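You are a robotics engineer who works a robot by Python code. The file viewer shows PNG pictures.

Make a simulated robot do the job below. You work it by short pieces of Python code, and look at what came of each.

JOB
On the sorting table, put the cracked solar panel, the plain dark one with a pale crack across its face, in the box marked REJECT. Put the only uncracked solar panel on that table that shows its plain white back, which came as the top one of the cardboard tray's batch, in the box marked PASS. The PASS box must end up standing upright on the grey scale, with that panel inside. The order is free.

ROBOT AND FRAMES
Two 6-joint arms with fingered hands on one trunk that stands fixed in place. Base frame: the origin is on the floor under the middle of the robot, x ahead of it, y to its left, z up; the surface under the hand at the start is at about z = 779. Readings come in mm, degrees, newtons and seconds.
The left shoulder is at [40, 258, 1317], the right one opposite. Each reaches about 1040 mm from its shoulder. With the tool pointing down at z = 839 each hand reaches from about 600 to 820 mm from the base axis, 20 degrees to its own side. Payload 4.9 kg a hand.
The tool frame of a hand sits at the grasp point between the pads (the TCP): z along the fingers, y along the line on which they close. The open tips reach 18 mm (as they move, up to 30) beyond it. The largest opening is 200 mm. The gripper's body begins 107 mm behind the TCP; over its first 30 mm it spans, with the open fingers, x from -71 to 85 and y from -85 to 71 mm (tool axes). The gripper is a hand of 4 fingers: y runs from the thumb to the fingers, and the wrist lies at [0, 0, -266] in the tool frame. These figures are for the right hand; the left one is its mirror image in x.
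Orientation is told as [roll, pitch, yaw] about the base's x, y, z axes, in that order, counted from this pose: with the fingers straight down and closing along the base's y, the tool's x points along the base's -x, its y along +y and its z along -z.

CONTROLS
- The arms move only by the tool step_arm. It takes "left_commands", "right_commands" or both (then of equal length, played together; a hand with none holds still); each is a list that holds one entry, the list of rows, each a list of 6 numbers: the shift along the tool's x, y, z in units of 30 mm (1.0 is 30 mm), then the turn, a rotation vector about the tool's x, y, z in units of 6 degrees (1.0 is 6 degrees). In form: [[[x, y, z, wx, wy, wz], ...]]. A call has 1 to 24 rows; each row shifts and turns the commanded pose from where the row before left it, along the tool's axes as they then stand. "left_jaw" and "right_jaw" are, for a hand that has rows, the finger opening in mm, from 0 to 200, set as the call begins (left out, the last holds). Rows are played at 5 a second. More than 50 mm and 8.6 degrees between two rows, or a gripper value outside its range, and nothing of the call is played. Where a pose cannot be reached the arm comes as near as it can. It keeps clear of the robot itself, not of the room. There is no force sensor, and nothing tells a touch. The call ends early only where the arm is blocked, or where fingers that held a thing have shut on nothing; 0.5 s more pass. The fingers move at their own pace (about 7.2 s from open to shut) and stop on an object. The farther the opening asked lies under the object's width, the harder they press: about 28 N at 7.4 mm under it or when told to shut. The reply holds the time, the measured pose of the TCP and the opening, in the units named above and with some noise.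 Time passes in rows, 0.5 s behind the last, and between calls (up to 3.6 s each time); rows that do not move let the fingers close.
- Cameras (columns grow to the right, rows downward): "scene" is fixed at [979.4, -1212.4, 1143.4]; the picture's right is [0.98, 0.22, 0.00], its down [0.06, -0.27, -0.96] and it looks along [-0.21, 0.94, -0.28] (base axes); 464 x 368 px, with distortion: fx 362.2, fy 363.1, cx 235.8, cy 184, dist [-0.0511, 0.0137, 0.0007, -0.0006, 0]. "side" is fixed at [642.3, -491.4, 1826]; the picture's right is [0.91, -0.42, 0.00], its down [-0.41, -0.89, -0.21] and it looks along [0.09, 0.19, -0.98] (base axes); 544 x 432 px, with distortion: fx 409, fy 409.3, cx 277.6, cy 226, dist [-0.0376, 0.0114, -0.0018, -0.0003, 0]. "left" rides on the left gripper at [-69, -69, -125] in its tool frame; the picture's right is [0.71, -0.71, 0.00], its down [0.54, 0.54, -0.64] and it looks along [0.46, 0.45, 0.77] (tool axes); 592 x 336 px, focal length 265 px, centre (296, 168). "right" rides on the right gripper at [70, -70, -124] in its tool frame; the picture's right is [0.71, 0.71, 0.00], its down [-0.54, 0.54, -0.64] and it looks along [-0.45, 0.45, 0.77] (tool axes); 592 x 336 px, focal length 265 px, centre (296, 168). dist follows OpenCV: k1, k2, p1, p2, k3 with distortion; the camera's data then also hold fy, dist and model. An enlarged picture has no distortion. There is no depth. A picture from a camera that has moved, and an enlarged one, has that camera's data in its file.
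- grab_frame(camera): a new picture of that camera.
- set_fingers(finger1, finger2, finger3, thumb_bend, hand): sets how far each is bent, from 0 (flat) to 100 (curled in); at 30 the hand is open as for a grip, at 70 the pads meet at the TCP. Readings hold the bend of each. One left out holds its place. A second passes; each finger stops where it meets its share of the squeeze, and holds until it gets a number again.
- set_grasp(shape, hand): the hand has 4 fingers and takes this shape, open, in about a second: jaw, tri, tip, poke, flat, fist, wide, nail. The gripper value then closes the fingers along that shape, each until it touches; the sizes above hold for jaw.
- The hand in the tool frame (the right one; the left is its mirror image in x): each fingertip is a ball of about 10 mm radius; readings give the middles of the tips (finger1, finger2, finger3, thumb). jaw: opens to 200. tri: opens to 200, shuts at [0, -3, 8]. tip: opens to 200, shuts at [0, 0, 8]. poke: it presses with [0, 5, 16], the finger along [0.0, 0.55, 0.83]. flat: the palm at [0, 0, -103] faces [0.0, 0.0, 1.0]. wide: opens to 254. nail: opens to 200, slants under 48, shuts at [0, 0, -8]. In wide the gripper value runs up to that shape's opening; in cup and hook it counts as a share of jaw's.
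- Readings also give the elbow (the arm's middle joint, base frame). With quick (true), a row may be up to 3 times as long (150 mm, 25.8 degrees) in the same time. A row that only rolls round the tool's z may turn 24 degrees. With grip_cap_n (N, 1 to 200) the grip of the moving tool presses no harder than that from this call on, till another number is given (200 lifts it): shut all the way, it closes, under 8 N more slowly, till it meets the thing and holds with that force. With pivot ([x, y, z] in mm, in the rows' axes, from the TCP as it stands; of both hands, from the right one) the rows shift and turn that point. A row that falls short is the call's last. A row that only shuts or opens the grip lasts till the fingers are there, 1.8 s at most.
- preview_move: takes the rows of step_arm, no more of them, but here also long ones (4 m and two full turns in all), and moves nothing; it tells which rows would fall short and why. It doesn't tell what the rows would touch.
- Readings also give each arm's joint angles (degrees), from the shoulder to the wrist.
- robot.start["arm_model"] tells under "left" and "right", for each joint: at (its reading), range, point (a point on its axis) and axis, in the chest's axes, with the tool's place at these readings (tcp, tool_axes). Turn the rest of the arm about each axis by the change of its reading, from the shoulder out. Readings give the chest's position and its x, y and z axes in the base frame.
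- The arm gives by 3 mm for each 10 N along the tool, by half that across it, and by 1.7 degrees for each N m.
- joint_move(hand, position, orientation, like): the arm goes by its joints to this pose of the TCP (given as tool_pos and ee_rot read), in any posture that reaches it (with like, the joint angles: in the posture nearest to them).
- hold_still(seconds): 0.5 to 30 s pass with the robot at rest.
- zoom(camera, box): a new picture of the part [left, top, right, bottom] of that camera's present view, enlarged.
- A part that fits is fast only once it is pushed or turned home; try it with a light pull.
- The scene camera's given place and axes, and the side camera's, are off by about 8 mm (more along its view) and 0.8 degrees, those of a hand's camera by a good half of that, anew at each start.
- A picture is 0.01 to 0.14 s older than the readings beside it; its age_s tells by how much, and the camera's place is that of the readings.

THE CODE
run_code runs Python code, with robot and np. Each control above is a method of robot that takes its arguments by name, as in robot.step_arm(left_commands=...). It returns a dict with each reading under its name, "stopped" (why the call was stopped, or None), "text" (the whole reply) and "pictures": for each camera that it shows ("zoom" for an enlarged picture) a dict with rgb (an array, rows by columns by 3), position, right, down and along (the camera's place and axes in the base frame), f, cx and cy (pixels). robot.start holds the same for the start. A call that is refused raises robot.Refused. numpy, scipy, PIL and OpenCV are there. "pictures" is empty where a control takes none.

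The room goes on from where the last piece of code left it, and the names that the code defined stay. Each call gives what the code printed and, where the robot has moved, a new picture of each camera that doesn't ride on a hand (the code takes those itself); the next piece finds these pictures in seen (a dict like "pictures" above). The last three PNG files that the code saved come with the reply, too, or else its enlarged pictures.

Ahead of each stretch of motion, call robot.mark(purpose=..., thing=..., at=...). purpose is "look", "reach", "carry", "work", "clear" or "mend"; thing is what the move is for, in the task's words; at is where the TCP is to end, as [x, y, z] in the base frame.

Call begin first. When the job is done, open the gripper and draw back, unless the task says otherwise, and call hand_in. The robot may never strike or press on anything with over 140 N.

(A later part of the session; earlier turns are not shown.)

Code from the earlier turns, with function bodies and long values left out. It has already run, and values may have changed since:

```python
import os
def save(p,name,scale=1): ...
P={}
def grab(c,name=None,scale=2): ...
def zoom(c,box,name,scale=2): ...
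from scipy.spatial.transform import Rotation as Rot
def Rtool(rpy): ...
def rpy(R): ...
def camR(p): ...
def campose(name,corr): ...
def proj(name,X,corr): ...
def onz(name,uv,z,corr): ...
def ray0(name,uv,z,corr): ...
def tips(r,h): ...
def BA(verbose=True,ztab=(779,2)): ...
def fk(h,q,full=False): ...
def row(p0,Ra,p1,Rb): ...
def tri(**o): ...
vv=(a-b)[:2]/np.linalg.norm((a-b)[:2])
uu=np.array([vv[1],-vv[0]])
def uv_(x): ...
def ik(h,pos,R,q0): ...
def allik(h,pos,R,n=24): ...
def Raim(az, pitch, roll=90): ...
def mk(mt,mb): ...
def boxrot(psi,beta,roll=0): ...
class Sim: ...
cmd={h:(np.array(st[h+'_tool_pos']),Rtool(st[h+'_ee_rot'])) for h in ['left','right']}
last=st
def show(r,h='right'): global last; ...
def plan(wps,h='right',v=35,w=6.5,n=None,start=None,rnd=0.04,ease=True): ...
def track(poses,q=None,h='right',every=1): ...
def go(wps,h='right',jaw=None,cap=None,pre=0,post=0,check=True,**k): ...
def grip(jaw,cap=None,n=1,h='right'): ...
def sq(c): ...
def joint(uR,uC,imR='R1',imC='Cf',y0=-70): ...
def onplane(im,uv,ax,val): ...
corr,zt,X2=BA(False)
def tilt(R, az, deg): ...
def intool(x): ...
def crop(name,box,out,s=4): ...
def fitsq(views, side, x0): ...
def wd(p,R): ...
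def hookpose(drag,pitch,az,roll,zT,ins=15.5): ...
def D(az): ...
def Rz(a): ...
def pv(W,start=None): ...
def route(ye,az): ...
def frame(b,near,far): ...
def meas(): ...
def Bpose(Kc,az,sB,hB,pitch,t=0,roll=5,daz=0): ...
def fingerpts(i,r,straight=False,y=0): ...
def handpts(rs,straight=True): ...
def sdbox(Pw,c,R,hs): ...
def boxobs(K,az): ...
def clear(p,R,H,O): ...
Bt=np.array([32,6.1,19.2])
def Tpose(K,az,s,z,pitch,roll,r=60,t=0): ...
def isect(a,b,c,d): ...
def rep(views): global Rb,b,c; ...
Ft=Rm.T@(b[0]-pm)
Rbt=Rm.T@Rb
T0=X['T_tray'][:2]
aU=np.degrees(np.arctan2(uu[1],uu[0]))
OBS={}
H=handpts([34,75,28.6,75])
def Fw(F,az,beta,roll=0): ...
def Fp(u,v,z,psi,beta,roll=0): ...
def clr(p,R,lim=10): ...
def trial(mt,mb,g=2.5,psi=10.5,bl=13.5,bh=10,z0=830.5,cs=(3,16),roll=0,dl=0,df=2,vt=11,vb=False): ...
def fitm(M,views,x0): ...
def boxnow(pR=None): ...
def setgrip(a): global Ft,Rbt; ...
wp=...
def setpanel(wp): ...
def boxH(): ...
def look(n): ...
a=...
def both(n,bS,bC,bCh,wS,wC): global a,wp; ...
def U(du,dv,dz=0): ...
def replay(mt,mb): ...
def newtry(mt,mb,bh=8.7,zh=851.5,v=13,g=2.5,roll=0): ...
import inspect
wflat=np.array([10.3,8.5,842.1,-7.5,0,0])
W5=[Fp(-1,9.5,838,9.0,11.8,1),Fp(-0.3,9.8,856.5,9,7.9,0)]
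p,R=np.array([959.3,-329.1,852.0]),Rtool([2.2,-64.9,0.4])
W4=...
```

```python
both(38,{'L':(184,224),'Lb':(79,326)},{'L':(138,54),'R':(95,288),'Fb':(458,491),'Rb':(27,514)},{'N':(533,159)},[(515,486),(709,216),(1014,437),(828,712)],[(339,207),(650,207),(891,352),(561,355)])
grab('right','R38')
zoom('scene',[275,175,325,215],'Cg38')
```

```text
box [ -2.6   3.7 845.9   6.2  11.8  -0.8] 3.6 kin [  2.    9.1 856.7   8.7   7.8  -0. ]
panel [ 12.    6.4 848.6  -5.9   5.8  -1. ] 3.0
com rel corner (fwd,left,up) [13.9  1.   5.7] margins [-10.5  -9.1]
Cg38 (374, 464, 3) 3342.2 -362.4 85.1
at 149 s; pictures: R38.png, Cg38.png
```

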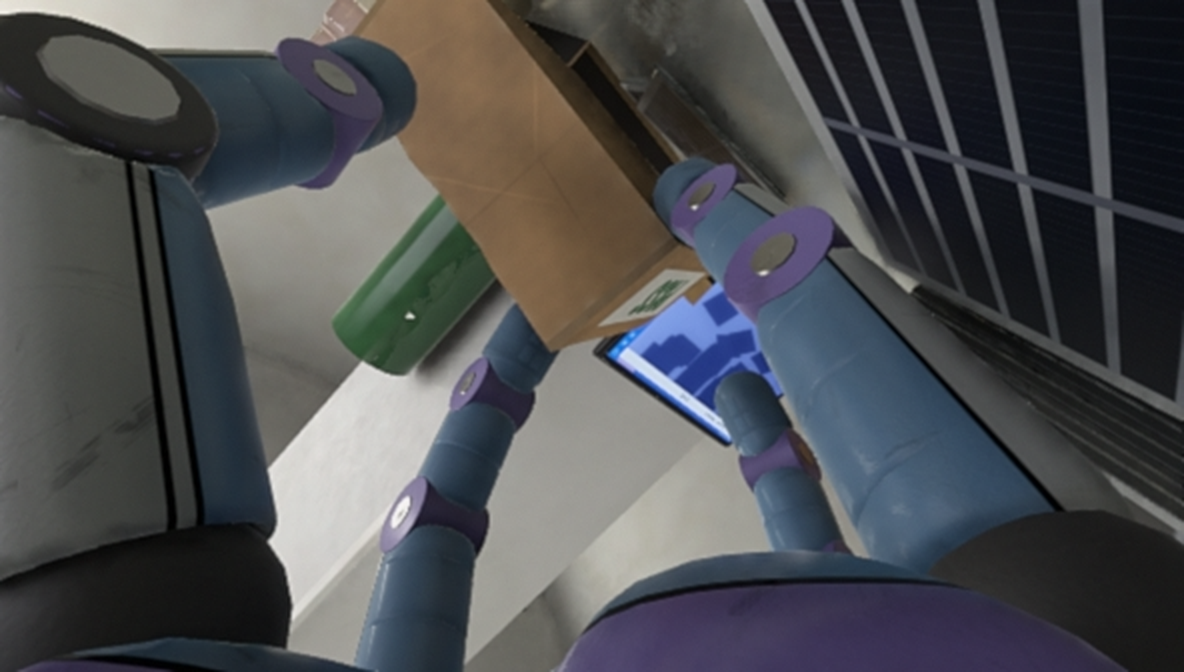

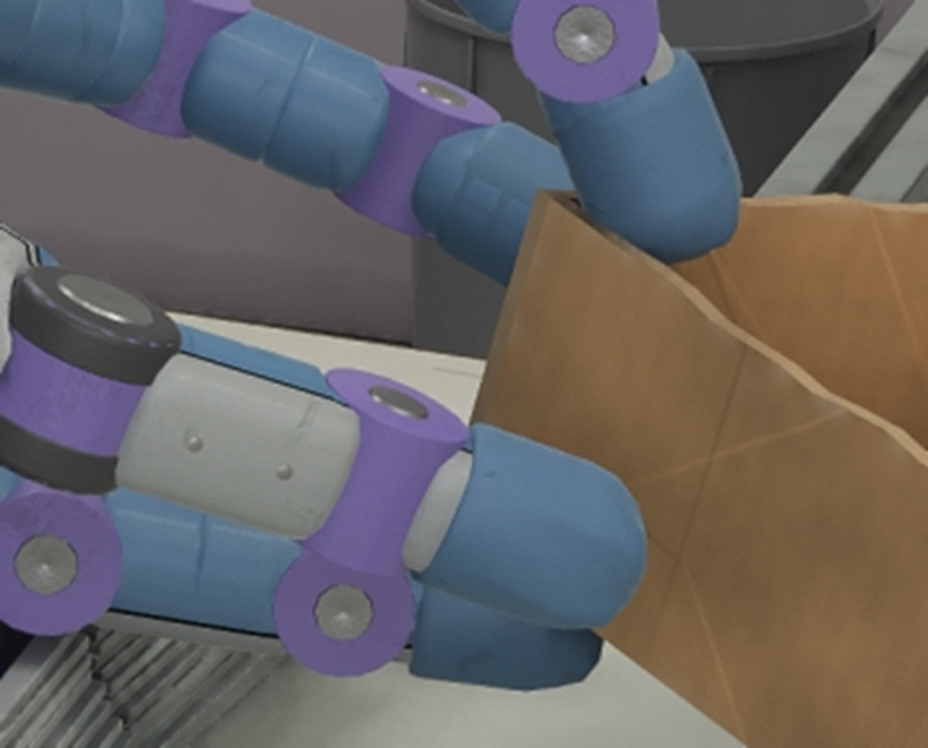

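```python
print(list(P.keys()))
for k,v in OBS.items(): print(k,v[0],np.degrees(np.arctan2(v[1][1,0],v[1][0,0])).round(1),v[2], uv_(v[0]))
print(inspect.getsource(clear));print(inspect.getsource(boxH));print(H.keys())
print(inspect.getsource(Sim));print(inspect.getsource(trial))
import os;print(os.getcwd())
```

```text
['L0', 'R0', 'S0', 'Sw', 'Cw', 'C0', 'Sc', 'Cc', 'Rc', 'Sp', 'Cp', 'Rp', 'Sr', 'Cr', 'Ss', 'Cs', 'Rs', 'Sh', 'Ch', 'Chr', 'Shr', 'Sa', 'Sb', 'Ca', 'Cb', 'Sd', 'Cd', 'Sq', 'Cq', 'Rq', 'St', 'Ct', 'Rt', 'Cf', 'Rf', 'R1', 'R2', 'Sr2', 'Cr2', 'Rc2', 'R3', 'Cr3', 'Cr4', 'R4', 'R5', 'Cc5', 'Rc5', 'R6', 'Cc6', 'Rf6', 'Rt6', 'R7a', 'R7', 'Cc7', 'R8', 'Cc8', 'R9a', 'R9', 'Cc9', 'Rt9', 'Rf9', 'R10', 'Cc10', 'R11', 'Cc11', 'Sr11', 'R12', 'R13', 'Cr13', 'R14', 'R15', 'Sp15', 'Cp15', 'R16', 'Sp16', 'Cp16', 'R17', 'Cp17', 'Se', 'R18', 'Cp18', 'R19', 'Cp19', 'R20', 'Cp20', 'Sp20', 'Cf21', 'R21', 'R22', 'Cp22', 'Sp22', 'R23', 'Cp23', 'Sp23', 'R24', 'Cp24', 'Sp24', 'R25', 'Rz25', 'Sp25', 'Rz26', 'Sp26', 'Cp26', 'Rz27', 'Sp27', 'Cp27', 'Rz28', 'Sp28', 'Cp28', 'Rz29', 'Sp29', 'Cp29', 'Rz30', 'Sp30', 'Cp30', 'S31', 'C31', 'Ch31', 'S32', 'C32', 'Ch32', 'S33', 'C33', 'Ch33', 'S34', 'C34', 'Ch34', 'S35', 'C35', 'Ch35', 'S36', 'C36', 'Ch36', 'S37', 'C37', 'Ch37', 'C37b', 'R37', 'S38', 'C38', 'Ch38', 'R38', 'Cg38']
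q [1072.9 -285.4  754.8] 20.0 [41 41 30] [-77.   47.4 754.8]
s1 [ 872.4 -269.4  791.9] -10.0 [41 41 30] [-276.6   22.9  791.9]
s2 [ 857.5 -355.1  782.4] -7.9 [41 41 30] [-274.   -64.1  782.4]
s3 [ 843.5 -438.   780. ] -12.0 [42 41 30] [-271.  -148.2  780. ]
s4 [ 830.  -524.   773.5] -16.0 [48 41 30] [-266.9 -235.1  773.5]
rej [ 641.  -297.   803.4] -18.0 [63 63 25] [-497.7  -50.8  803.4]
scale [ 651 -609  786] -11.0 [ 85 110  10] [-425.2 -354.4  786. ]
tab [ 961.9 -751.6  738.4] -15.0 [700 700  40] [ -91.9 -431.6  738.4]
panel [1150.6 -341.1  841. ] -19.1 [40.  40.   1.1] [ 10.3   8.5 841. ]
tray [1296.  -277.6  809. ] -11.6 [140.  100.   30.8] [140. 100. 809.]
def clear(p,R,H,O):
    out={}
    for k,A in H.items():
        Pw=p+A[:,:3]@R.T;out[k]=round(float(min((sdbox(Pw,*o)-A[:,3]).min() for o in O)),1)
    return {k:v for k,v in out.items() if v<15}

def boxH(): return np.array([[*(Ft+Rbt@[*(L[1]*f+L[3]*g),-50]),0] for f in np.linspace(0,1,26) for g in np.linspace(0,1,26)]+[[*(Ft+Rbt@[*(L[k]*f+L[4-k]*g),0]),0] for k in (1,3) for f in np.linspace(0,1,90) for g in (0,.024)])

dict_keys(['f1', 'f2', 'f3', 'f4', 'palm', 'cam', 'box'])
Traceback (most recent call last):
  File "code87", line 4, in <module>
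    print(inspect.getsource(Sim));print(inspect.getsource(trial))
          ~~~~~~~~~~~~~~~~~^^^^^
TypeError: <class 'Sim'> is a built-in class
at 149 s; pictures: none, as the robot has not moved
```

```python
import os,cv2;print(os.getcwd())
from PIL import Image
def overlay(name,polys,out):
    im=cv2.resize(np.array(P[name]['rgb']),None,fx=2,fy=2,interpolation=cv2.INTER_CUBIC)
    for pts in polys:
        uv=np.array([proj(name,np.array(q,float),corr) for q in pts]).round().astype(np.int32);cv2.polylines(im,[uv],True,(255,0,0),1)
    Image.fromarray(im).save(out)
c,Rq,h=OBS['q'];top=[c+Rq@(h*np.array(s)) for s in [(1,1,1),(1,-1,1),(-1,-1,1),(-1,1,1)]]
overlay('Sq',[top],'o1.png');overlay('Cq',[top],'o2.png');overlay('C37',[top],'o3.png')
```

```text
/workdir/runs/start0
at 149 s; pictures: o1.png, o2.png, o3.png
```

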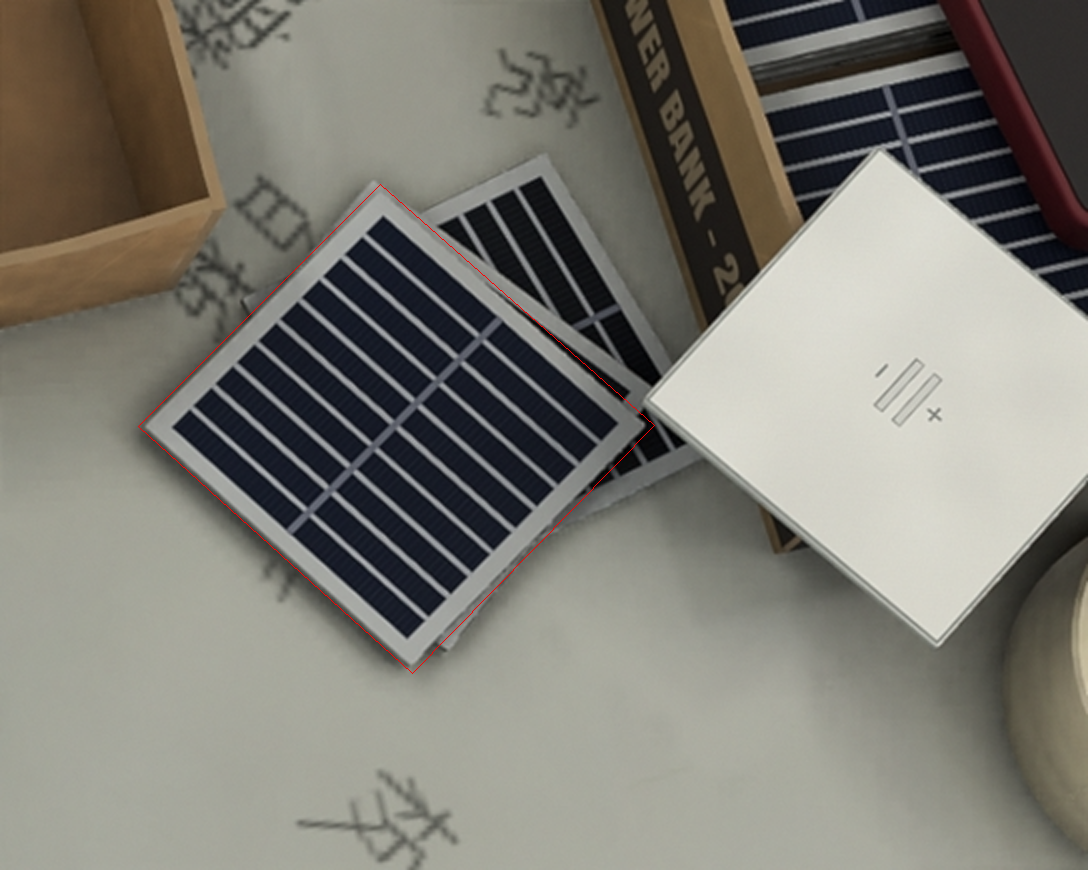

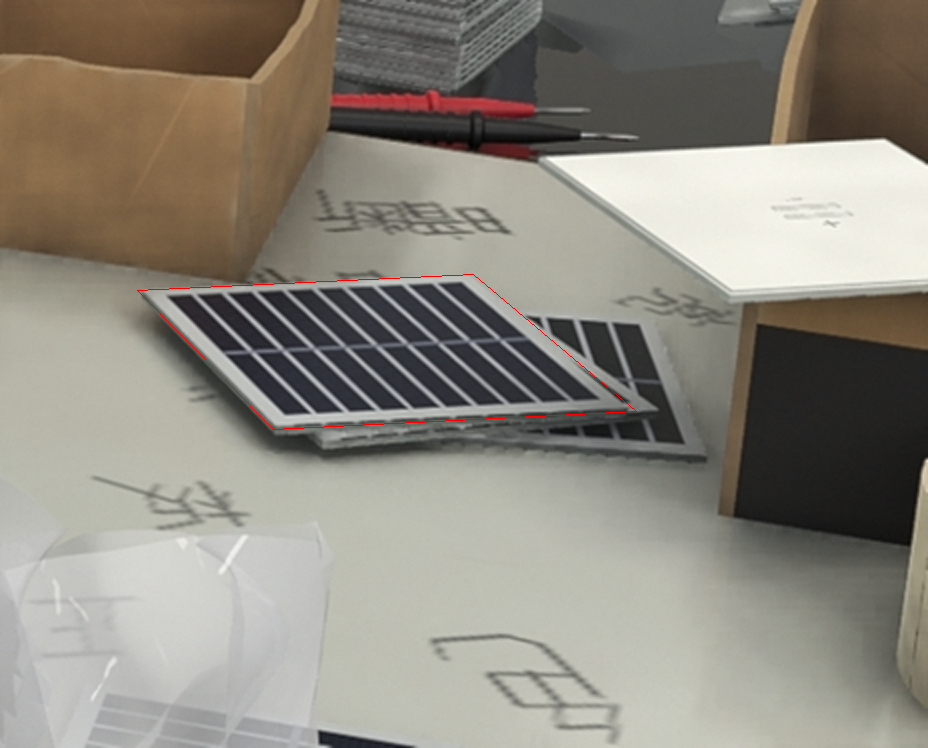

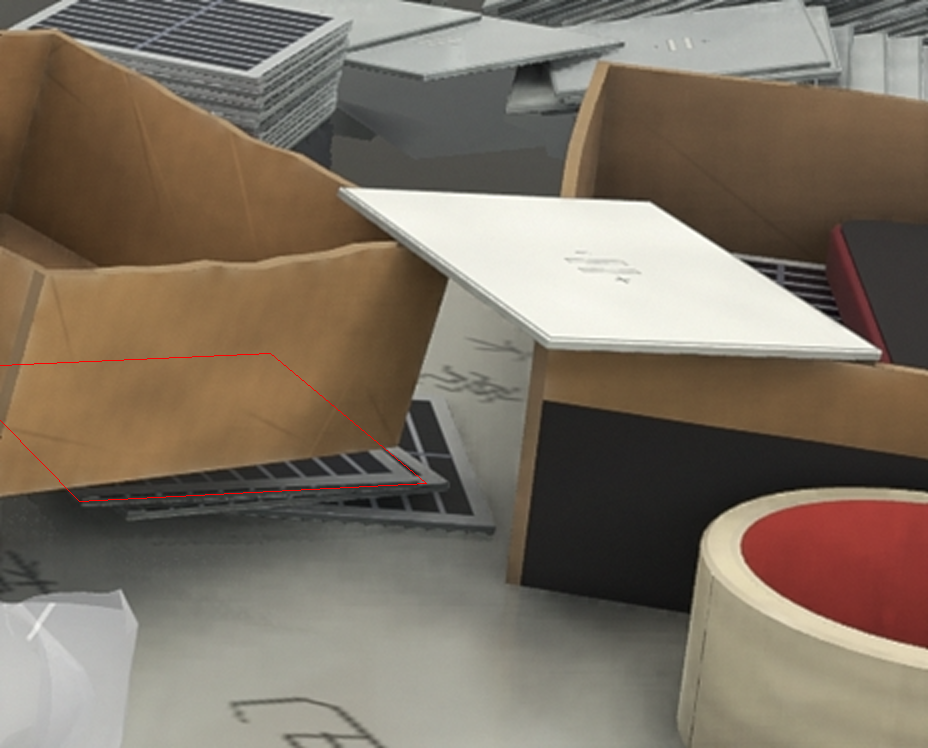

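```python
def simnow(mt,mb,a,wp):
    s=Sim(mt,mb,a);s.d.qpos[7:10]=(wp[:3]+[0,0,-0.3])/1000
    s.d.qpos[10:14]=np.roll((Rot.from_euler('ZYX',wp[3:],degrees=True)*Rot.from_euler('z',45,degrees=True)).as_quat(),1);s.d.qvel[:]=0
    s.go(T=.1);return s
for mt,mb in [(.3,.3),(.4,.4),(.5,.5),(.6,.6),(.6,.4),(.8,.5),(1,.5),(1,.6),(1,.8)]:
    s=simnow(mt,mb,a,wp);s0=s.state();s1_=s.go(z=856.3,beta=10.2);s2_=s.go(u=-17,v=7,T=2)
    print(mt,mb,s0[:5],s1_[:5],s2_)
```

```text
0.3 0.3 [ 12.    6.3 847.4  -5.7   6.8] [ 13.    6.6 853.4  -4.9  14.8] [ 13.8  11.1 851.1 -10.1  11.7 -21.7 -22.8  -0.4]
0.4 0.4 [ 11.9   6.3 847.4  -5.7   6.8] [ 12.5   6.5 853.5  -4.8  15. ] [ 10.3  10.1 851.5  -8.9  12.4 -19.6 -19.9  -0.2]
0.5 0.5 [ 11.9   6.3 847.4  -5.7   6.8] [ 12.3   6.4 853.5  -4.7  15. ] [ -0.3   9.4 853.2  -6.5  14.8 -11.7 -12.5   0.1]
0.6 0.6 [ 11.9   6.3 847.4  -5.7   6.8] [ 11.4   6.5 853.7  -4.7  15.3] [ -2.    9.4 853.5  -6.2  15.3 -10.3 -11.4   0.1]
0.6 0.4 [ 11.9   6.3 847.4  -5.7   6.8] [ 12.9   6.5 853.4  -4.8  14.9] [ 13.2  10.2 851.2  -9.2  11.8 -21.8 -21.7  -0.4]
0.8 0.5 [ 11.9   6.3 847.4  -5.7   6.8] [ 12.6   6.4 853.4  -4.7  14.9] [ 11.4   9.7 851.4  -8.7  12.1 -20.7 -20.2  -0.3]
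1 0.5 [ 11.9   6.3 847.4  -5.7   6.8] [ 12.8   6.5 853.4  -4.8  14.9] [ 12.4   9.8 851.3  -8.7  11.9 -21.4 -20.8  -0.3]
1 0.6 [ 11.9   6.3 847.4  -5.7   6.8] [ 12.5   6.4 853.5  -4.7  15. ] [  7.9   9.4 851.9  -8.1  12.9 -18.1 -17.8  -0.1]
1 0.8 [ 11.9   6.3 847.4  -5.7   6.8] [ 12.1   6.4 853.5  -4.7  15.1] [ -1.5   9.2 853.4  -6.4  15.2 -10.9 -11.7   0.1]
at 149 s; pictures: none, as the robot has not moved
```

```python
def warp(src,dst):
    A,B=P[src],P[dst];s=B['f']/A['f'];M=np.array([[s,0,B['cx']-s*A['cx']],[0,s,B['cy']-s*A['cy']]])*2
    return cv2.warpAffine(np.array(A['rgb']),M,(B['rgb'].shape[1]*2,B['rgb'].shape[0]*2),flags=cv2.INTER_CUBIC)
B=P['Rz30'];print(B['f'],B['cx'],B['cy'],B['rgb'].shape)
s=265/B['f'];bx=[296-B['cx']*s,168-B['cy']*s];bx+= [bx[0]+592*s,bx[1]+336*s];print(bx)
bxR=[int(round(x)) for x in bx]
zoom('right',bxR,'Rz38')
Image.fromarray(warp('Rz30','Rz30')).save('o1.png');Image.fromarray(warp('R37','Rz30')).save('o2.png');Image.fromarray(warp('Rz38','Rz30')).save('o3.png')
```

```text
523.8 258.4 233.2 (336, 592, 3)
[165.27071401298207, 50.01985490645285, 464.77434135166095, 220.00840015273005]
Rz38 (336, 592, 3) 523.0 258.5 233.1
at 149 s; pictures: o1.png, o2.png, o3.png
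```

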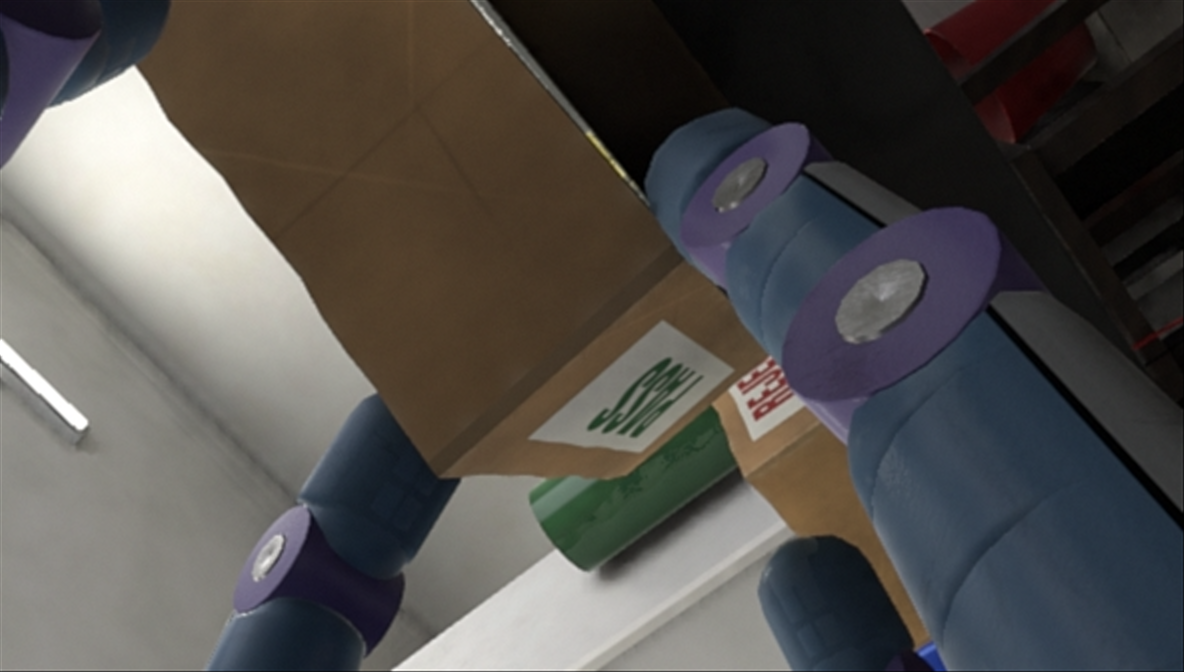

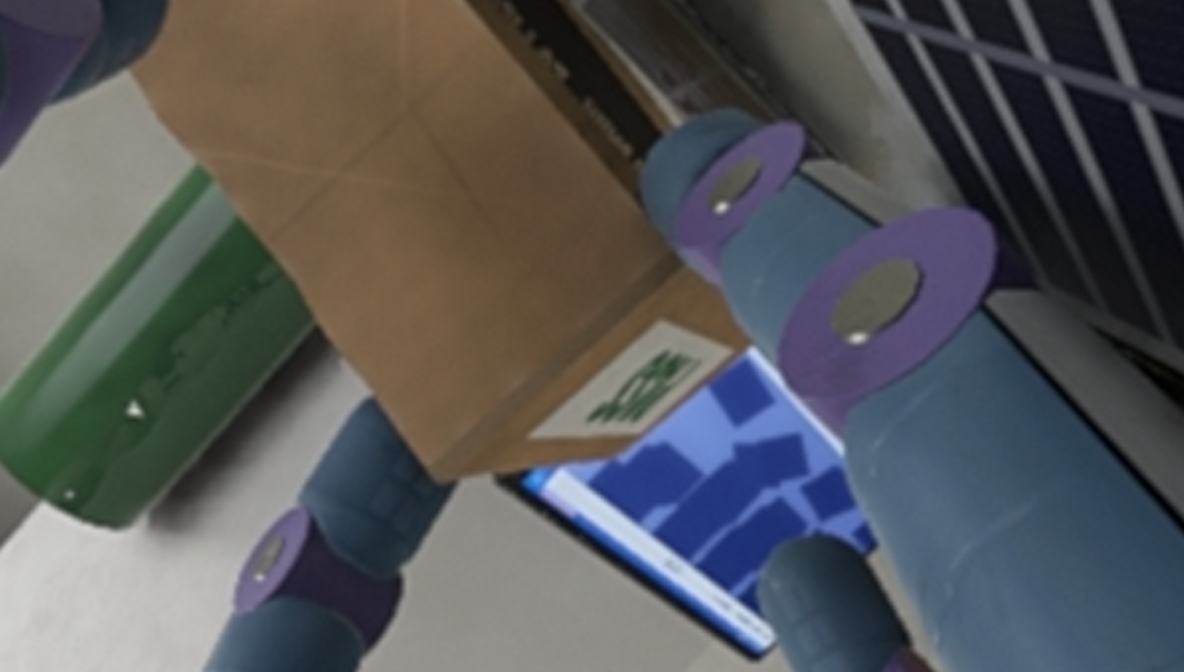

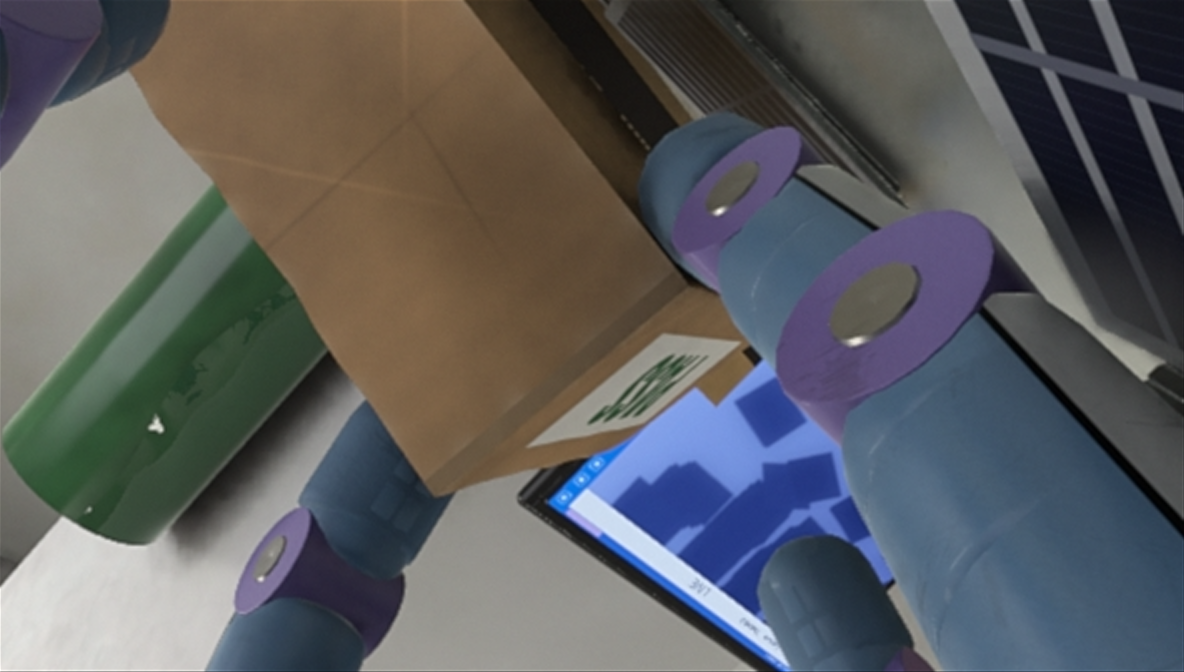

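```python
import linecache
print(Bt,Ft,Rot.from_matrix(Rbt).as_euler('ZYX',degrees=True))
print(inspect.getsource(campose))
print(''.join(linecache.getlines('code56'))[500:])
pm,Rm=meas();Rb_=Rot.from_euler('ZYX',[a[3]+aU,a[4],a[5]],degrees=True).as_matrix();F_=np.array([*(T0+a[0]*uu+a[1]*vv),a[2]]);N_=F_+Rb_@[-176.8,0,0]
print('now',[(x-N_)@Rb_ for x in tips(last,'right')])
Nt=Ft+Rbt@[-176.8,0,0];print('old',[(np.array(x)-Nt)@Rbt for x in [[34.2,4.5,18.9],[-29.2,.9,9.8]]])
Image.fromarray(warp('Rz28','Rz30')).save('o1.png');Image.fromarray(warp('Rz26','Rz30')).save('o2.png');Image.fromarray(warp('Rz29','Rz30')).save('o3.png')
```

```text
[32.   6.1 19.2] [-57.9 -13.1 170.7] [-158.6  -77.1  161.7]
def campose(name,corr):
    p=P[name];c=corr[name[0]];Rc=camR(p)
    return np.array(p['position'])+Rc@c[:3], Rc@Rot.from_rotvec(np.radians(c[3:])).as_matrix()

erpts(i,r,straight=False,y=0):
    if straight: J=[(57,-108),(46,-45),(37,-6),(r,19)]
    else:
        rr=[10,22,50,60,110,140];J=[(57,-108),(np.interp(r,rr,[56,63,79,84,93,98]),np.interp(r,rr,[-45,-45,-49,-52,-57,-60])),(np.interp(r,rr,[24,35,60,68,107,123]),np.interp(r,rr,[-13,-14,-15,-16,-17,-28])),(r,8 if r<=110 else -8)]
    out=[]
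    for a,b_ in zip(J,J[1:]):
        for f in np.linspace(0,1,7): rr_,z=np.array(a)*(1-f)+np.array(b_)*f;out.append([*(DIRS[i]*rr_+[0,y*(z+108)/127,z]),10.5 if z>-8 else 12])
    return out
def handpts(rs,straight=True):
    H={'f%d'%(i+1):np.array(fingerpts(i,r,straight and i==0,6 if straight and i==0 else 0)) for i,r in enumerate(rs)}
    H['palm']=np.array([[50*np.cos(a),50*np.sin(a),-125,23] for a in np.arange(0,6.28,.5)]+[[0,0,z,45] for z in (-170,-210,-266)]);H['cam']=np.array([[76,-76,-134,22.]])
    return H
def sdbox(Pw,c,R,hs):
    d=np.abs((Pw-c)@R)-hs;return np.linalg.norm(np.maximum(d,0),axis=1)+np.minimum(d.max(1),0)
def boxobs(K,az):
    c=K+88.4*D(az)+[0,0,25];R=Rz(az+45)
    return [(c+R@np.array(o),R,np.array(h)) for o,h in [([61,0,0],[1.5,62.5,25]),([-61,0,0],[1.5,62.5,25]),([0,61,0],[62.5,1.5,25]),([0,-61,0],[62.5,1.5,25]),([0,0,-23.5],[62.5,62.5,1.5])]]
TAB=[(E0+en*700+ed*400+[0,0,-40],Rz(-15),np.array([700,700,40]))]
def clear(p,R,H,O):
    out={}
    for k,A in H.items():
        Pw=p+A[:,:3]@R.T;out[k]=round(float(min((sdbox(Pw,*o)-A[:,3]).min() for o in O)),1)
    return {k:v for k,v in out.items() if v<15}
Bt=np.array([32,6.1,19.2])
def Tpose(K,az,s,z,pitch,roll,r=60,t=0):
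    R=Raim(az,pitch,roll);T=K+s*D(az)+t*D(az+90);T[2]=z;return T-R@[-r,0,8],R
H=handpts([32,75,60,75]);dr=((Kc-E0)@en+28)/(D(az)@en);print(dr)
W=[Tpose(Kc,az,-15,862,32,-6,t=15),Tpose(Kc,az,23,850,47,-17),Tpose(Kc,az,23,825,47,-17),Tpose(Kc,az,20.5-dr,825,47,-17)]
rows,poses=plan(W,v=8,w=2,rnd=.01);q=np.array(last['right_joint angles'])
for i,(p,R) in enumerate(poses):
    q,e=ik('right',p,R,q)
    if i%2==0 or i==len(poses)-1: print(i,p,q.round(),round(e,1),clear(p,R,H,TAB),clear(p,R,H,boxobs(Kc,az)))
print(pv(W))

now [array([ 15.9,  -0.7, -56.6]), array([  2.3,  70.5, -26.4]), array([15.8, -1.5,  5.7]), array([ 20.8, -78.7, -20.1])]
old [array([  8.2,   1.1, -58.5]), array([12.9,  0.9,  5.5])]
at 149 s; pictures: o1.png, o2.png, o3.png
```

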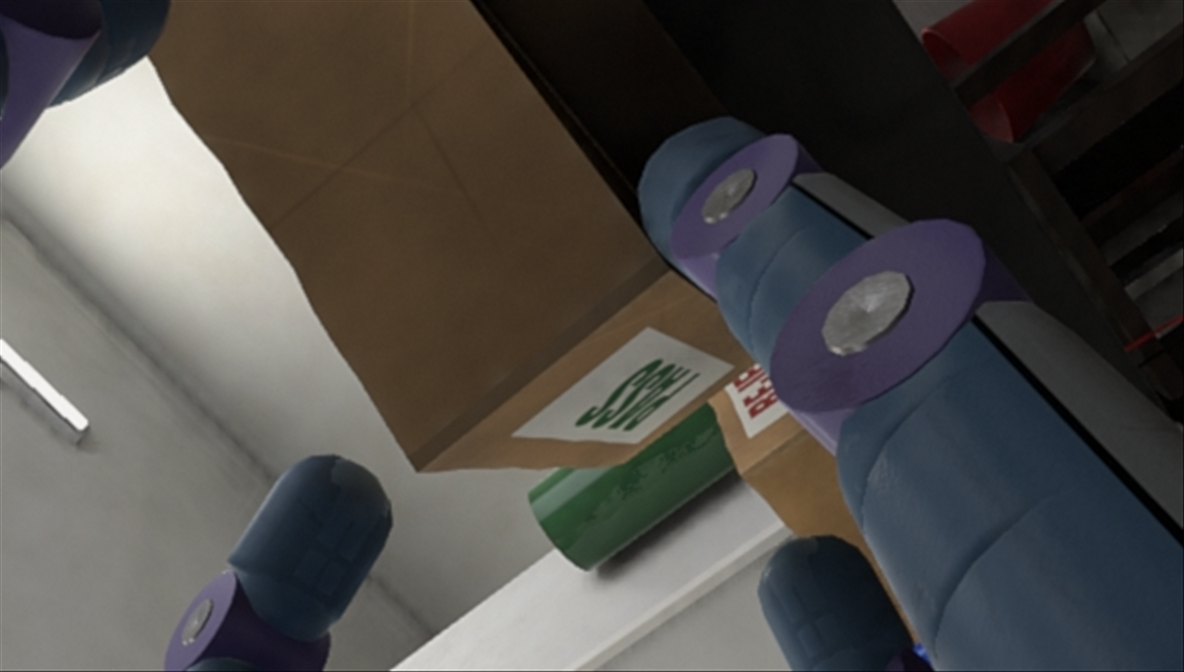

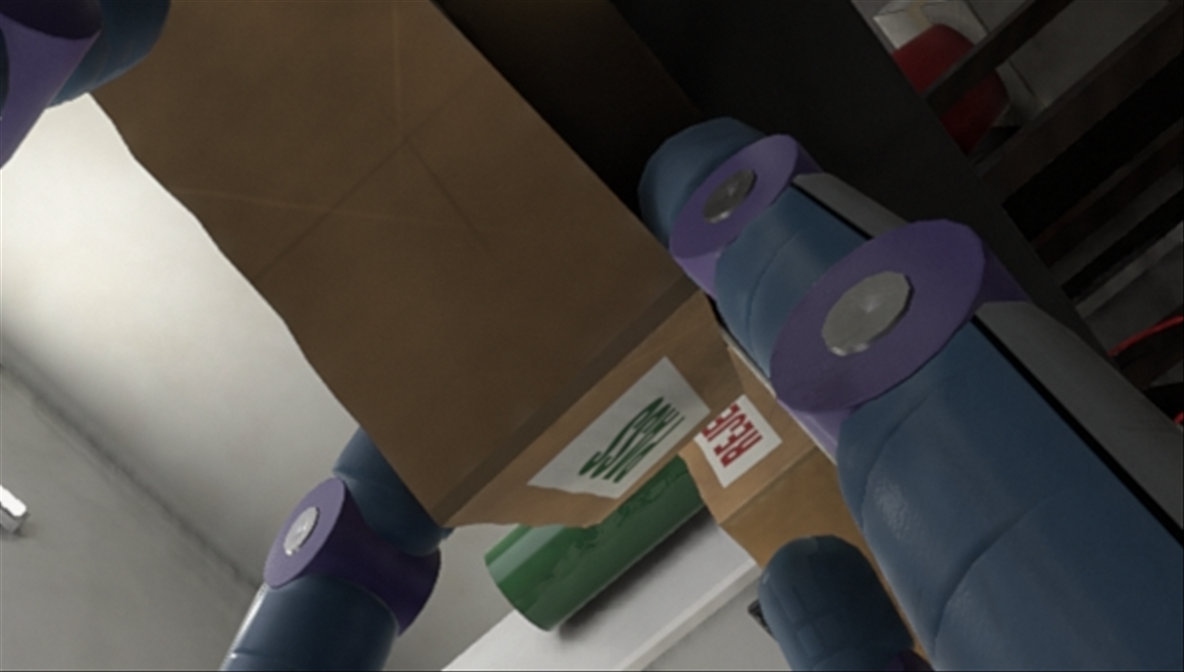

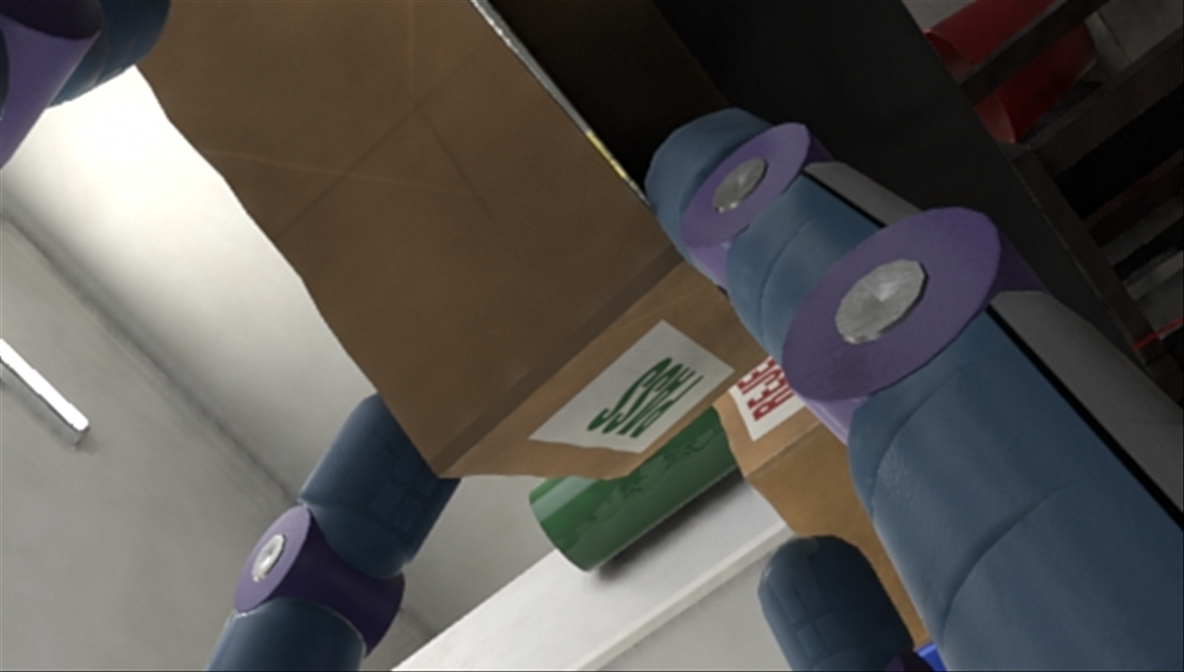

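```python
def strip(pre,ns,box,sc=4):
    ims=[]
    for n in ns:
        im=np.array(P[pre+str(n)]['rgb'])[box[1]//2:box[3]//2,box[0]//2:box[2]//2];im=cv2.resize(im,None,fx=2*sc,fy=2*sc,interpolation=cv2.INTER_CUBIC);cv2.putText(im,str(n),(5,20),0,.7,(255,0,0),2);ims.append(im)
    return np.vstack(ims)
ns=range(32,39)
Image.fromarray(np.hstack([strip('S',ns,(960,420,1040,452)),strip('C',ns,(830,338,910,370))])).save('o1.png')
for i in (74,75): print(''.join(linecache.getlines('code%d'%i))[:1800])
```

```text
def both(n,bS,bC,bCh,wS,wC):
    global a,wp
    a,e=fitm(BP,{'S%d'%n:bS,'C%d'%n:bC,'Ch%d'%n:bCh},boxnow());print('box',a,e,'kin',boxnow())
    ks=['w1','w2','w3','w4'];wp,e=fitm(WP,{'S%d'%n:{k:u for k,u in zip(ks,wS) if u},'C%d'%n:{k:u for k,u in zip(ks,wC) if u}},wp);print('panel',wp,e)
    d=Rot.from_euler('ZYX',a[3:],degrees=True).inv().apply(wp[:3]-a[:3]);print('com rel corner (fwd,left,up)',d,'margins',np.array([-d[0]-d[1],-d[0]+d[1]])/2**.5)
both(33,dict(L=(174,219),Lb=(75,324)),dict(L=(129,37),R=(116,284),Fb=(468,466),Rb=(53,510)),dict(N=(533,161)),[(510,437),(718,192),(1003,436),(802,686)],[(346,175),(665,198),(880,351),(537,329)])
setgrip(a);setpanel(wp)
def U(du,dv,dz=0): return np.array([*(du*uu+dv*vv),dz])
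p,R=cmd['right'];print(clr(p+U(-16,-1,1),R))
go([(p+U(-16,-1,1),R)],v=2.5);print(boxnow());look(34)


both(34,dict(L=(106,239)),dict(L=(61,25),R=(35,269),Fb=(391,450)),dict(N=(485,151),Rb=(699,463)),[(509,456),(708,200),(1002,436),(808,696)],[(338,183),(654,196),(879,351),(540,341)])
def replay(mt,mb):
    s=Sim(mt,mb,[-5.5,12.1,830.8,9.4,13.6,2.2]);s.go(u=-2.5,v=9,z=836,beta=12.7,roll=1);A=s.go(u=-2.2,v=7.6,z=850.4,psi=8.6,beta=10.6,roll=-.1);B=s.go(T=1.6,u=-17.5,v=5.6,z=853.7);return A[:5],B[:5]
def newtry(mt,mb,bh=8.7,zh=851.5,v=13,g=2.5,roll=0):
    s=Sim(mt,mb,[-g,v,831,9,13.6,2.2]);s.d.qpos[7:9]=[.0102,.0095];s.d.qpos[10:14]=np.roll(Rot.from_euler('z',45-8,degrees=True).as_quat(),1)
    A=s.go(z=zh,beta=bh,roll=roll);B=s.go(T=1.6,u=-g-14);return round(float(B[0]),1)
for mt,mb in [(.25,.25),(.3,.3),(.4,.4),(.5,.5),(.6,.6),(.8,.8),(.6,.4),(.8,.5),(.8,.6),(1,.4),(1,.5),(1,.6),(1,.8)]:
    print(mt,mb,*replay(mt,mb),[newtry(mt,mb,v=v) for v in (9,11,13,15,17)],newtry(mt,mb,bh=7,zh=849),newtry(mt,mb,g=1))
at 149 s; pictures: o1.png
```

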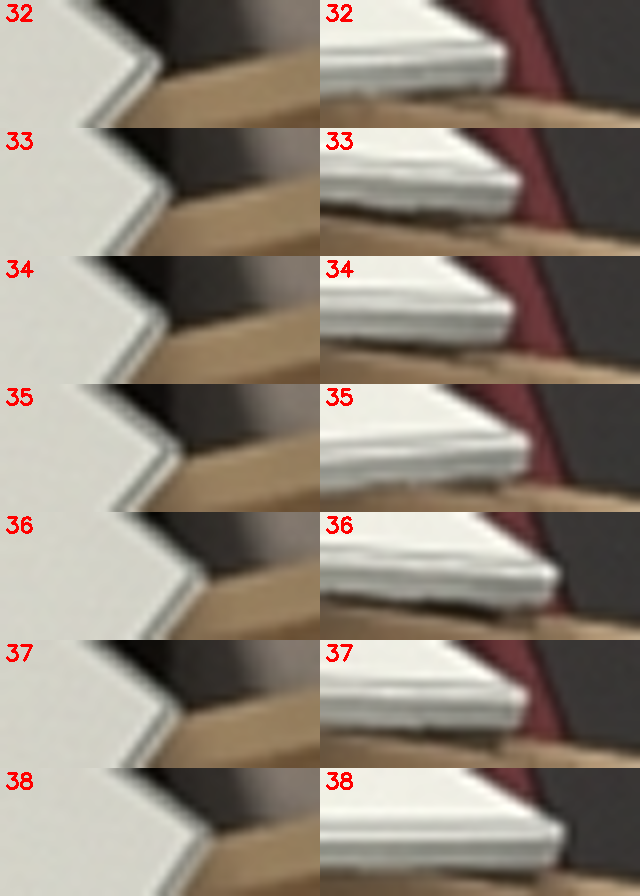

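```python
def setgripc(a):
    global Ft,Rbt
    pm,Rm=cmd['right'];Ft=Rm.T@(np.array([*(T0+a[0]*uu+a[1]*vv),a[2]])-pm);Rbt=Rm.T@Rot.from_euler('ZYX',[a[3]+aU,a[4],a[5]],degrees=True).as_matrix();H['box']=boxH();print('Ft',Ft)
Ft0,Rbt0=Ft.copy(),Rbt.copy()
setgripc(a);del OBS['panel']
for W in ([Fp(-3.5,3.8,854.5,6.2,9.4,-.8),Fp(-12,5,855,6.5,9.4,-.8)],[Fp(-3.5,3.8,855,6.2,9.7,-.8),Fp(-12,5,855.5,6.5,9.6,-.8)]):
    for p,R in W: print(p,round(wd(p,R),1),clr(p,R,8))
    rows,poses=plan(W,v=2,w=.4,rnd=.02);track(poses,every=2)
for m in (.28,.31,.34,.37,.4,.45):
    out=[]
    for z in (852,853,854,855):
        s=simnow(m,m,a,wp);s.go(u=-3.5,z=z,beta=9.5);out.append(s.go(u=-12,v=5,T=1.2)[[0,4]].round(1))
    print(m,*out)
```

```text
Ft [-46.5 -18.1 170.9]
[ 958.5 -331.7  861.5] 767.9 {'s1/f1': 5.5, 's2/f1': 6.9, 's3/cam': 1.0}
[ 950.4 -329.8  862. ] 760.5 {'s1/f1': 3.4, 's2/f1': 6.8, 's3/cam': 1.6}
0 [ 959.8 -332.   860.6] [ -5.8 -69.9   7.8] [  48.9    6.2    0.    24.2   71.2   -9.2 -156.9] 0.0
2 [ 959.4 -332.   860.8] [ -6.2 -70.5   8.2] [  48.6    6.2    0.    24.2   77.    -8.8 -162.8] 0.0
4 [ 959.  -331.9  861.1] [ -6.7 -71.2   8.7] [  48.4    6.2    0.    24.1   84.3   -8.5 -170.4] 0.0
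6 [ 958.6 -331.8  861.5] [ -7.2 -71.9   9.2] [  47.7    6.2    0.    25.3   85.9   -8.3 -172. ] 1.2
7 [ 957.7 -331.5  861.6] [ -7.4 -72.1   9.4] [  47.2    6.2    0.    25.9   86.    -8.3 -172. ] 1.1
8 [ 956.  -331.1  861.7] [ -7.4 -72.1   9.5] [  46.8    6.2    0.    26.5   85.8   -8.4 -171.7] 0.0
10 [ 952.4 -330.3  861.9] [ -7.4 -72.1   9.6] [  45.2    6.3    0.    29.4   76.3   -8.8 -161.8] 0.0
12 [ 950.4 -329.8  862. ] [ -7.4 -72.1   9.7] [  44.3    6.3    0.    31.    71.9   -9.1 -157.1] 0.0
[ 958.6 -331.7  863. ] 766.9 {'s1/f1': 6.4, 's3/cam': 3.2}
[ 950.4 -329.8  863.2] 759.8 {'s1/f1': 4.1, 's3/cam': 3.2}
0 [ 959.8 -332.   860.7] [ -5.8 -69.9   7.8] [  48.8    6.2    0.    24.3   71.    -9.2 -156.6] 0.0
2 [ 959.4 -331.9  861.4] [ -6.2 -70.5   8.2] [  48.5    6.2    0.    24.6   75.6   -8.9 -161.4] 0.0
4 [ 958.9 -331.8  862.3] [ -6.7 -71.2   8.7] [  48.1    6.2    0.    24.8   81.4   -8.5 -167.4] 0.0
6 [ 957.9 -331.6  863. ] [ -7.2 -71.8   9.2] [  47.5    6.2    0.    25.6   84.5   -8.4 -170.5] 0.0
8 [ 954.3 -330.7  863.1] [ -7.2 -71.9   9.3] [  45.8    6.3    0.    28.7   75.3   -8.8 -160.8] 0.0
10 [ 951.1 -329.9  863.1] [ -7.2 -71.9   9.5] [  44.4    6.3    0.    31.    69.2   -9.3 -154.3] 0.0
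11 [ 950.4 -329.8  863.2] [ -7.2 -71.9   9.5] [  44.1    6.3    0.    31.5   68.    -9.4 -153. ] 0.0
0.28 [11.2  9.2] [12.6  9.7] [12.9 10.7] [13.2 11.6]
0.31 [5.7 9.9] [10.5 10.1] [12.5 10.7] [12.9 11.7]
0.34 [5.1 9.9] [ 5.6 10.9] [10.2 11.1] [12.4 11.8]
0.37 [ 4.8 10. ] [ 5.  11.1] [ 5.5 12.1] [10.1 12.2]
0.4 [ 4.6 10. ] [ 4.7 11.1] [ 4.9 12.2] [ 5.5 13.3]
0.45 [ 4.2 10.1] [ 4.3 11.2] [ 4.4 12.3] [ 4.6 13.5]
at 149 s; pictures: none, as the robot has not moved
```

```python
setpanel([11.5,9,842.3,-8,0,0])
W=[Fp(-6,7,842,7,13,0),Fp(-14,8.5,835.5,7.5,15.5,.5),Fp(-30,7,836.5,7.5,15.8,.5),Fp(-52,4,841,7.5,15.8,.5)]
rows,poses=plan(W,v=5,w=.8,rnd=.03);print(len(rows))
for p,R in poses: print(boxnow((p,R)),clr(p,R,7))
track(poses,every=4)
```

```text
15
[ -3.3   4.3 845.1   6.4  12.1  -0.7] {'s1/f1': 6.0, 's3/cam': 6.2, 'tray/box': 6.2, 'panel/box': 2.8}
[ -4.5   5.6 843.7   6.7  12.5  -0.4] {'s1/f1': 5.6, 's3/cam': 6.6, 'tray/box': 6.0, 'panel/box': 1.4}
[ -6.4   7.  841.7   7.   13.1  -0. ] {'s1/f1': 5.1, 'tray/box': 6.7, 'panel/box': -0.6}
[ -8.7   7.5 839.7   7.2  13.9   0.2] {'s1/f1': 4.6, 'panel/box': -1.1}
[-11.1   8.  837.8   7.3  14.6   0.3] {'s1/f1': 4.6, 'panel/box': -1.1}
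[-13.8   8.3 836.    7.5  15.3   0.5] {'q/box': 6.9, 's1/f1': 4.3, 'panel/box': -1.0}
[-18.    8.1 835.8   7.5  15.6   0.5] {'q/box': 6.7, 's1/f1': 3.7, 'panel/box': 0.2}
[-22.9   7.7 836.1   7.5  15.7   0.5] {'q/box': 6.2, 's1/f1': 2.7, 'panel/box': 1.5}
[-27.7   7.2 836.4   7.5  15.8   0.5] {'q/box': 6.4, 's1/f1': 1.9, 'panel/box': 2.9}
[-32.5   6.7 837.    7.5  15.8   0.5] {'q/box': 6.3, 's1/f1': 1.7, 'panel/box': 4.4}
[-37.2   6.  838.    7.5  15.8   0.5] {'s1/f1': 2.2}
[-41.9   5.4 838.9   7.5  15.8   0.5] {'s1/f1': 1.4}
[-46.6   4.7 839.9   7.5  15.8   0.5] {'s1/f1': 0.6}
[-50.1   4.3 840.6   7.5  15.8   0.5] {'s1/f1': 0.1}
[-52.    4.  841.    7.5  15.8   0.5] {'s1/f1': -0.2}
0 [ 959.4 -331.7  860.4] [ -5.1 -69.6   7.3] [  48.7    6.3    0.    24.7   67.5   -9.7 -152.7] 0.0
4 [ 953.1 -329.2  860.9] [ -1.2 -67.2   4.5] [  46.1    6.6    0.    30.9   47.9  -15.2 -128.8] 0.0
8 [ 937.2 -327.2  862.9] [ -0.4 -66.1   3.8] [  40.9    6.9    0.    40.9   37.1  -20.7 -114. ] 0.0
12 [ 918.2 -325.8  866.6] [ -0.4 -66.1   3.8] [  35.7    7.2    0.    49.9   32.8  -24.6 -106.6] 0.0
14 [ 912.8 -325.4  867.7] [ -0.4 -66.1   3.8] [  34.4    7.3    0.    52.1   32.   -25.6 -105.1] 0.0
at 149 s; pictures: none, as the robot has not moved
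```

```python
def setpanel(wp): OBS['panel']=(np.array([*(T0+wp[0]*uu+wp[1]*vv),wp[2]-1.1]),Rot.from_euler('ZYX',[wp[3]+aU,wp[4],wp[5]],degrees=True).as_matrix()@Rz(45),np.array([40,40,1.1]))
setpanel([11.5,9,842.3,-8,0,0])
W=[Fp(-6,7,842,7,13,0),Fp(-14,8.5,835,8,15.5,.5),Fp(-32,6,836,9,15.8,.5),Fp(-45,2,838,9,15.8,.5),Fp(-50,0,842,9,15,.5)]
rows,poses=plan(W,v=5.5,w=.9,rnd=.03);print(len(rows))
for p,R in poses: print(boxnow((p,R)),clr(p,R,7))
track(poses,every=4)
```

```text
14
[ -3.3   4.4 845.1   6.4  12.1  -0.7] {'s1/f1': 6.0, 's3/cam': 6.2, 'tray/box': 6.2, 'panel/box': 2.8}
[ -4.7   5.8 843.4   6.7  12.6  -0.3] {'s1/f1': 5.5, 's3/cam': 6.7, 'tray/box': 6.0, 'panel/box': 1.1}
[ -6.8   7.1 841.3   7.1  13.3   0. ] {'s1/f1': 5.1, 'panel/box': -1.0}
[ -9.3   7.6 839.1   7.4  14.    0.2] {'s1/f1': 5.1, 'panel/box': -1.1}
[-11.8   8.1 836.9   7.7  14.8   0.4] {'s1/f1': 5.4, 'panel/box': -1.0}
[-15.    8.3 835.2   8.   15.5   0.5] {'q/box': 6.1, 's1/f1': 5.2, 'panel/box': -0.6}
[-19.9   7.7 835.3   8.3  15.6   0.5] {'q/box': 6.2, 's1/f1': 5.1, 'panel/box': -0.4}
[-25.    7.  835.6   8.6  15.7   0.5] {'q/box': 5.7, 's1/f1': 5.1, 'panel/box': -0.2}
[-30.1   6.2 835.9   8.9  15.8   0.5] {'q/box': 5.9, 's1/f1': 4.7, 'panel/box': 0.6}
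[-35.1   5.  836.5   9.   15.8   0.5] {'q/box': 6.0, 's1/f1': 5.8, 'panel/box': 2.7}
[-40.    3.5 837.2   9.   15.8   0.5] {'q/box': 6.3, 's1/f1': 5.1, 'panel/box': 5.3}
[-44.9   2.  838.4   9.   15.7   0.5] {'s1/f1': 4.6}
[-48.2   0.7 840.6   9.   15.3   0.5] {'s1/f1': 4.6}
[-50.   -0.  842.    9.   15.    0.5] {'s1/f1': 4.6}
0 [ 959.3 -331.7  860.4] [ -5.  -69.5   7.3] [  48.7    6.3    0.    24.8   67.3   -9.8 -152.5] 0.0
4 [ 952.5 -330.2  860.6] [ -1.1 -67.    4.7] [  46.1    6.9    0.    30.9   49.2  -15.9 -129.7] 0.0
8 [ 934.5 -331.9  862.5] [ -0.4 -66.1   5.2] [  40.5    7.8    0.    41.2   43.   -22.  -119.1] 0.0
12 [ 915.4 -334.   865.7] [ -0.6 -66.6   5.5] [  35.4    8.5    0.    49.7   40.2  -24.7 -113.5] 0.0
13 [ 913.4 -334.4  866.2] [ -0.7 -66.9   5.6] [  34.9    8.6    0.    50.5   40.2  -24.7 -113.5] 0.0
at 149 s; pictures: none, as the robot has not moved
```

```python
W=[Fp(-6,7,842,7,13,0),Fp(-14,8.5,834.5,8.2,15.6,.5),Fp(-31,7.5,835.7,9.2,15.8,.5),Fp(-45,3,838,9.2,15.8,.5),Fp(-49,1.5,840,9.2,15.6,.5)]
robot.mark(purpose="mend",thing="PASS box, steady it with the side fingers",at=[float(x) for x in W[-1][0]])
show(robot.set_fingers(finger2=62.4,thumb_bend=62.4,hand='right'))
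go(W,v=5.5,w=.9,rnd=.03)
print(boxnow())
zoom('right',bxR,'Rz39');zoom('side',[356,138,466,226],'S39');zoom('scene',[280,165,400,261],'C39')
```

```text
t 150.0 stop None pos [961.9, -332.5, 860.3] rot [-5.7, -69.8, 7.6] gap 49.1 bend [57.0, 49.0, 62.0, 57.0]
  q [49.1, 6.1, 0.0, 23.8, 70.6, -8.8, -156.5] tips [[32.3, 4.6, 18.9], [0.4, 60.1, 11.1], [-29.2, 0.9, 9.8], [-0.3, -49.1, 11.0]]
  cmd [ 959.9 -332.1  860.5] [ -5.7 -69.7   7.8]
t 153.2 stop None pos [917.2, -331.5, 866.7] rot [-0.7, -66.3, 5.9] gap 46.3 bend [57.0, 50.0, 62.0, 58.0]
  q [35.6, 8.4, 0.0, 49.7, 40.1, -25.1, -113.4] tips [[32.3, 4.6, 18.9], [0.1, 58.1, 10.1], [-28.2, 1.0, 9.4], [-0.5, -46.5, 10.8]]
  cmd [ 914.9 -333.7  866.1] [ -0.5 -66.3   5.6]
   ["right joints allow a turn about the tool's z of: [280.0, -60.0]"]
[-47.3   4.3 840.7   9.3  15.6   0.4]
Rz39 (336, 592, 3) 523.0 258.5 233.1
S39 (435, 544, 3) 1993.9 -382.8 432.9
C39 (374, 464, 3) 1377.3 -168.4 75.7
at 153 s; pictures: scene, side, Rz39.png, S39.png, C39.png
```

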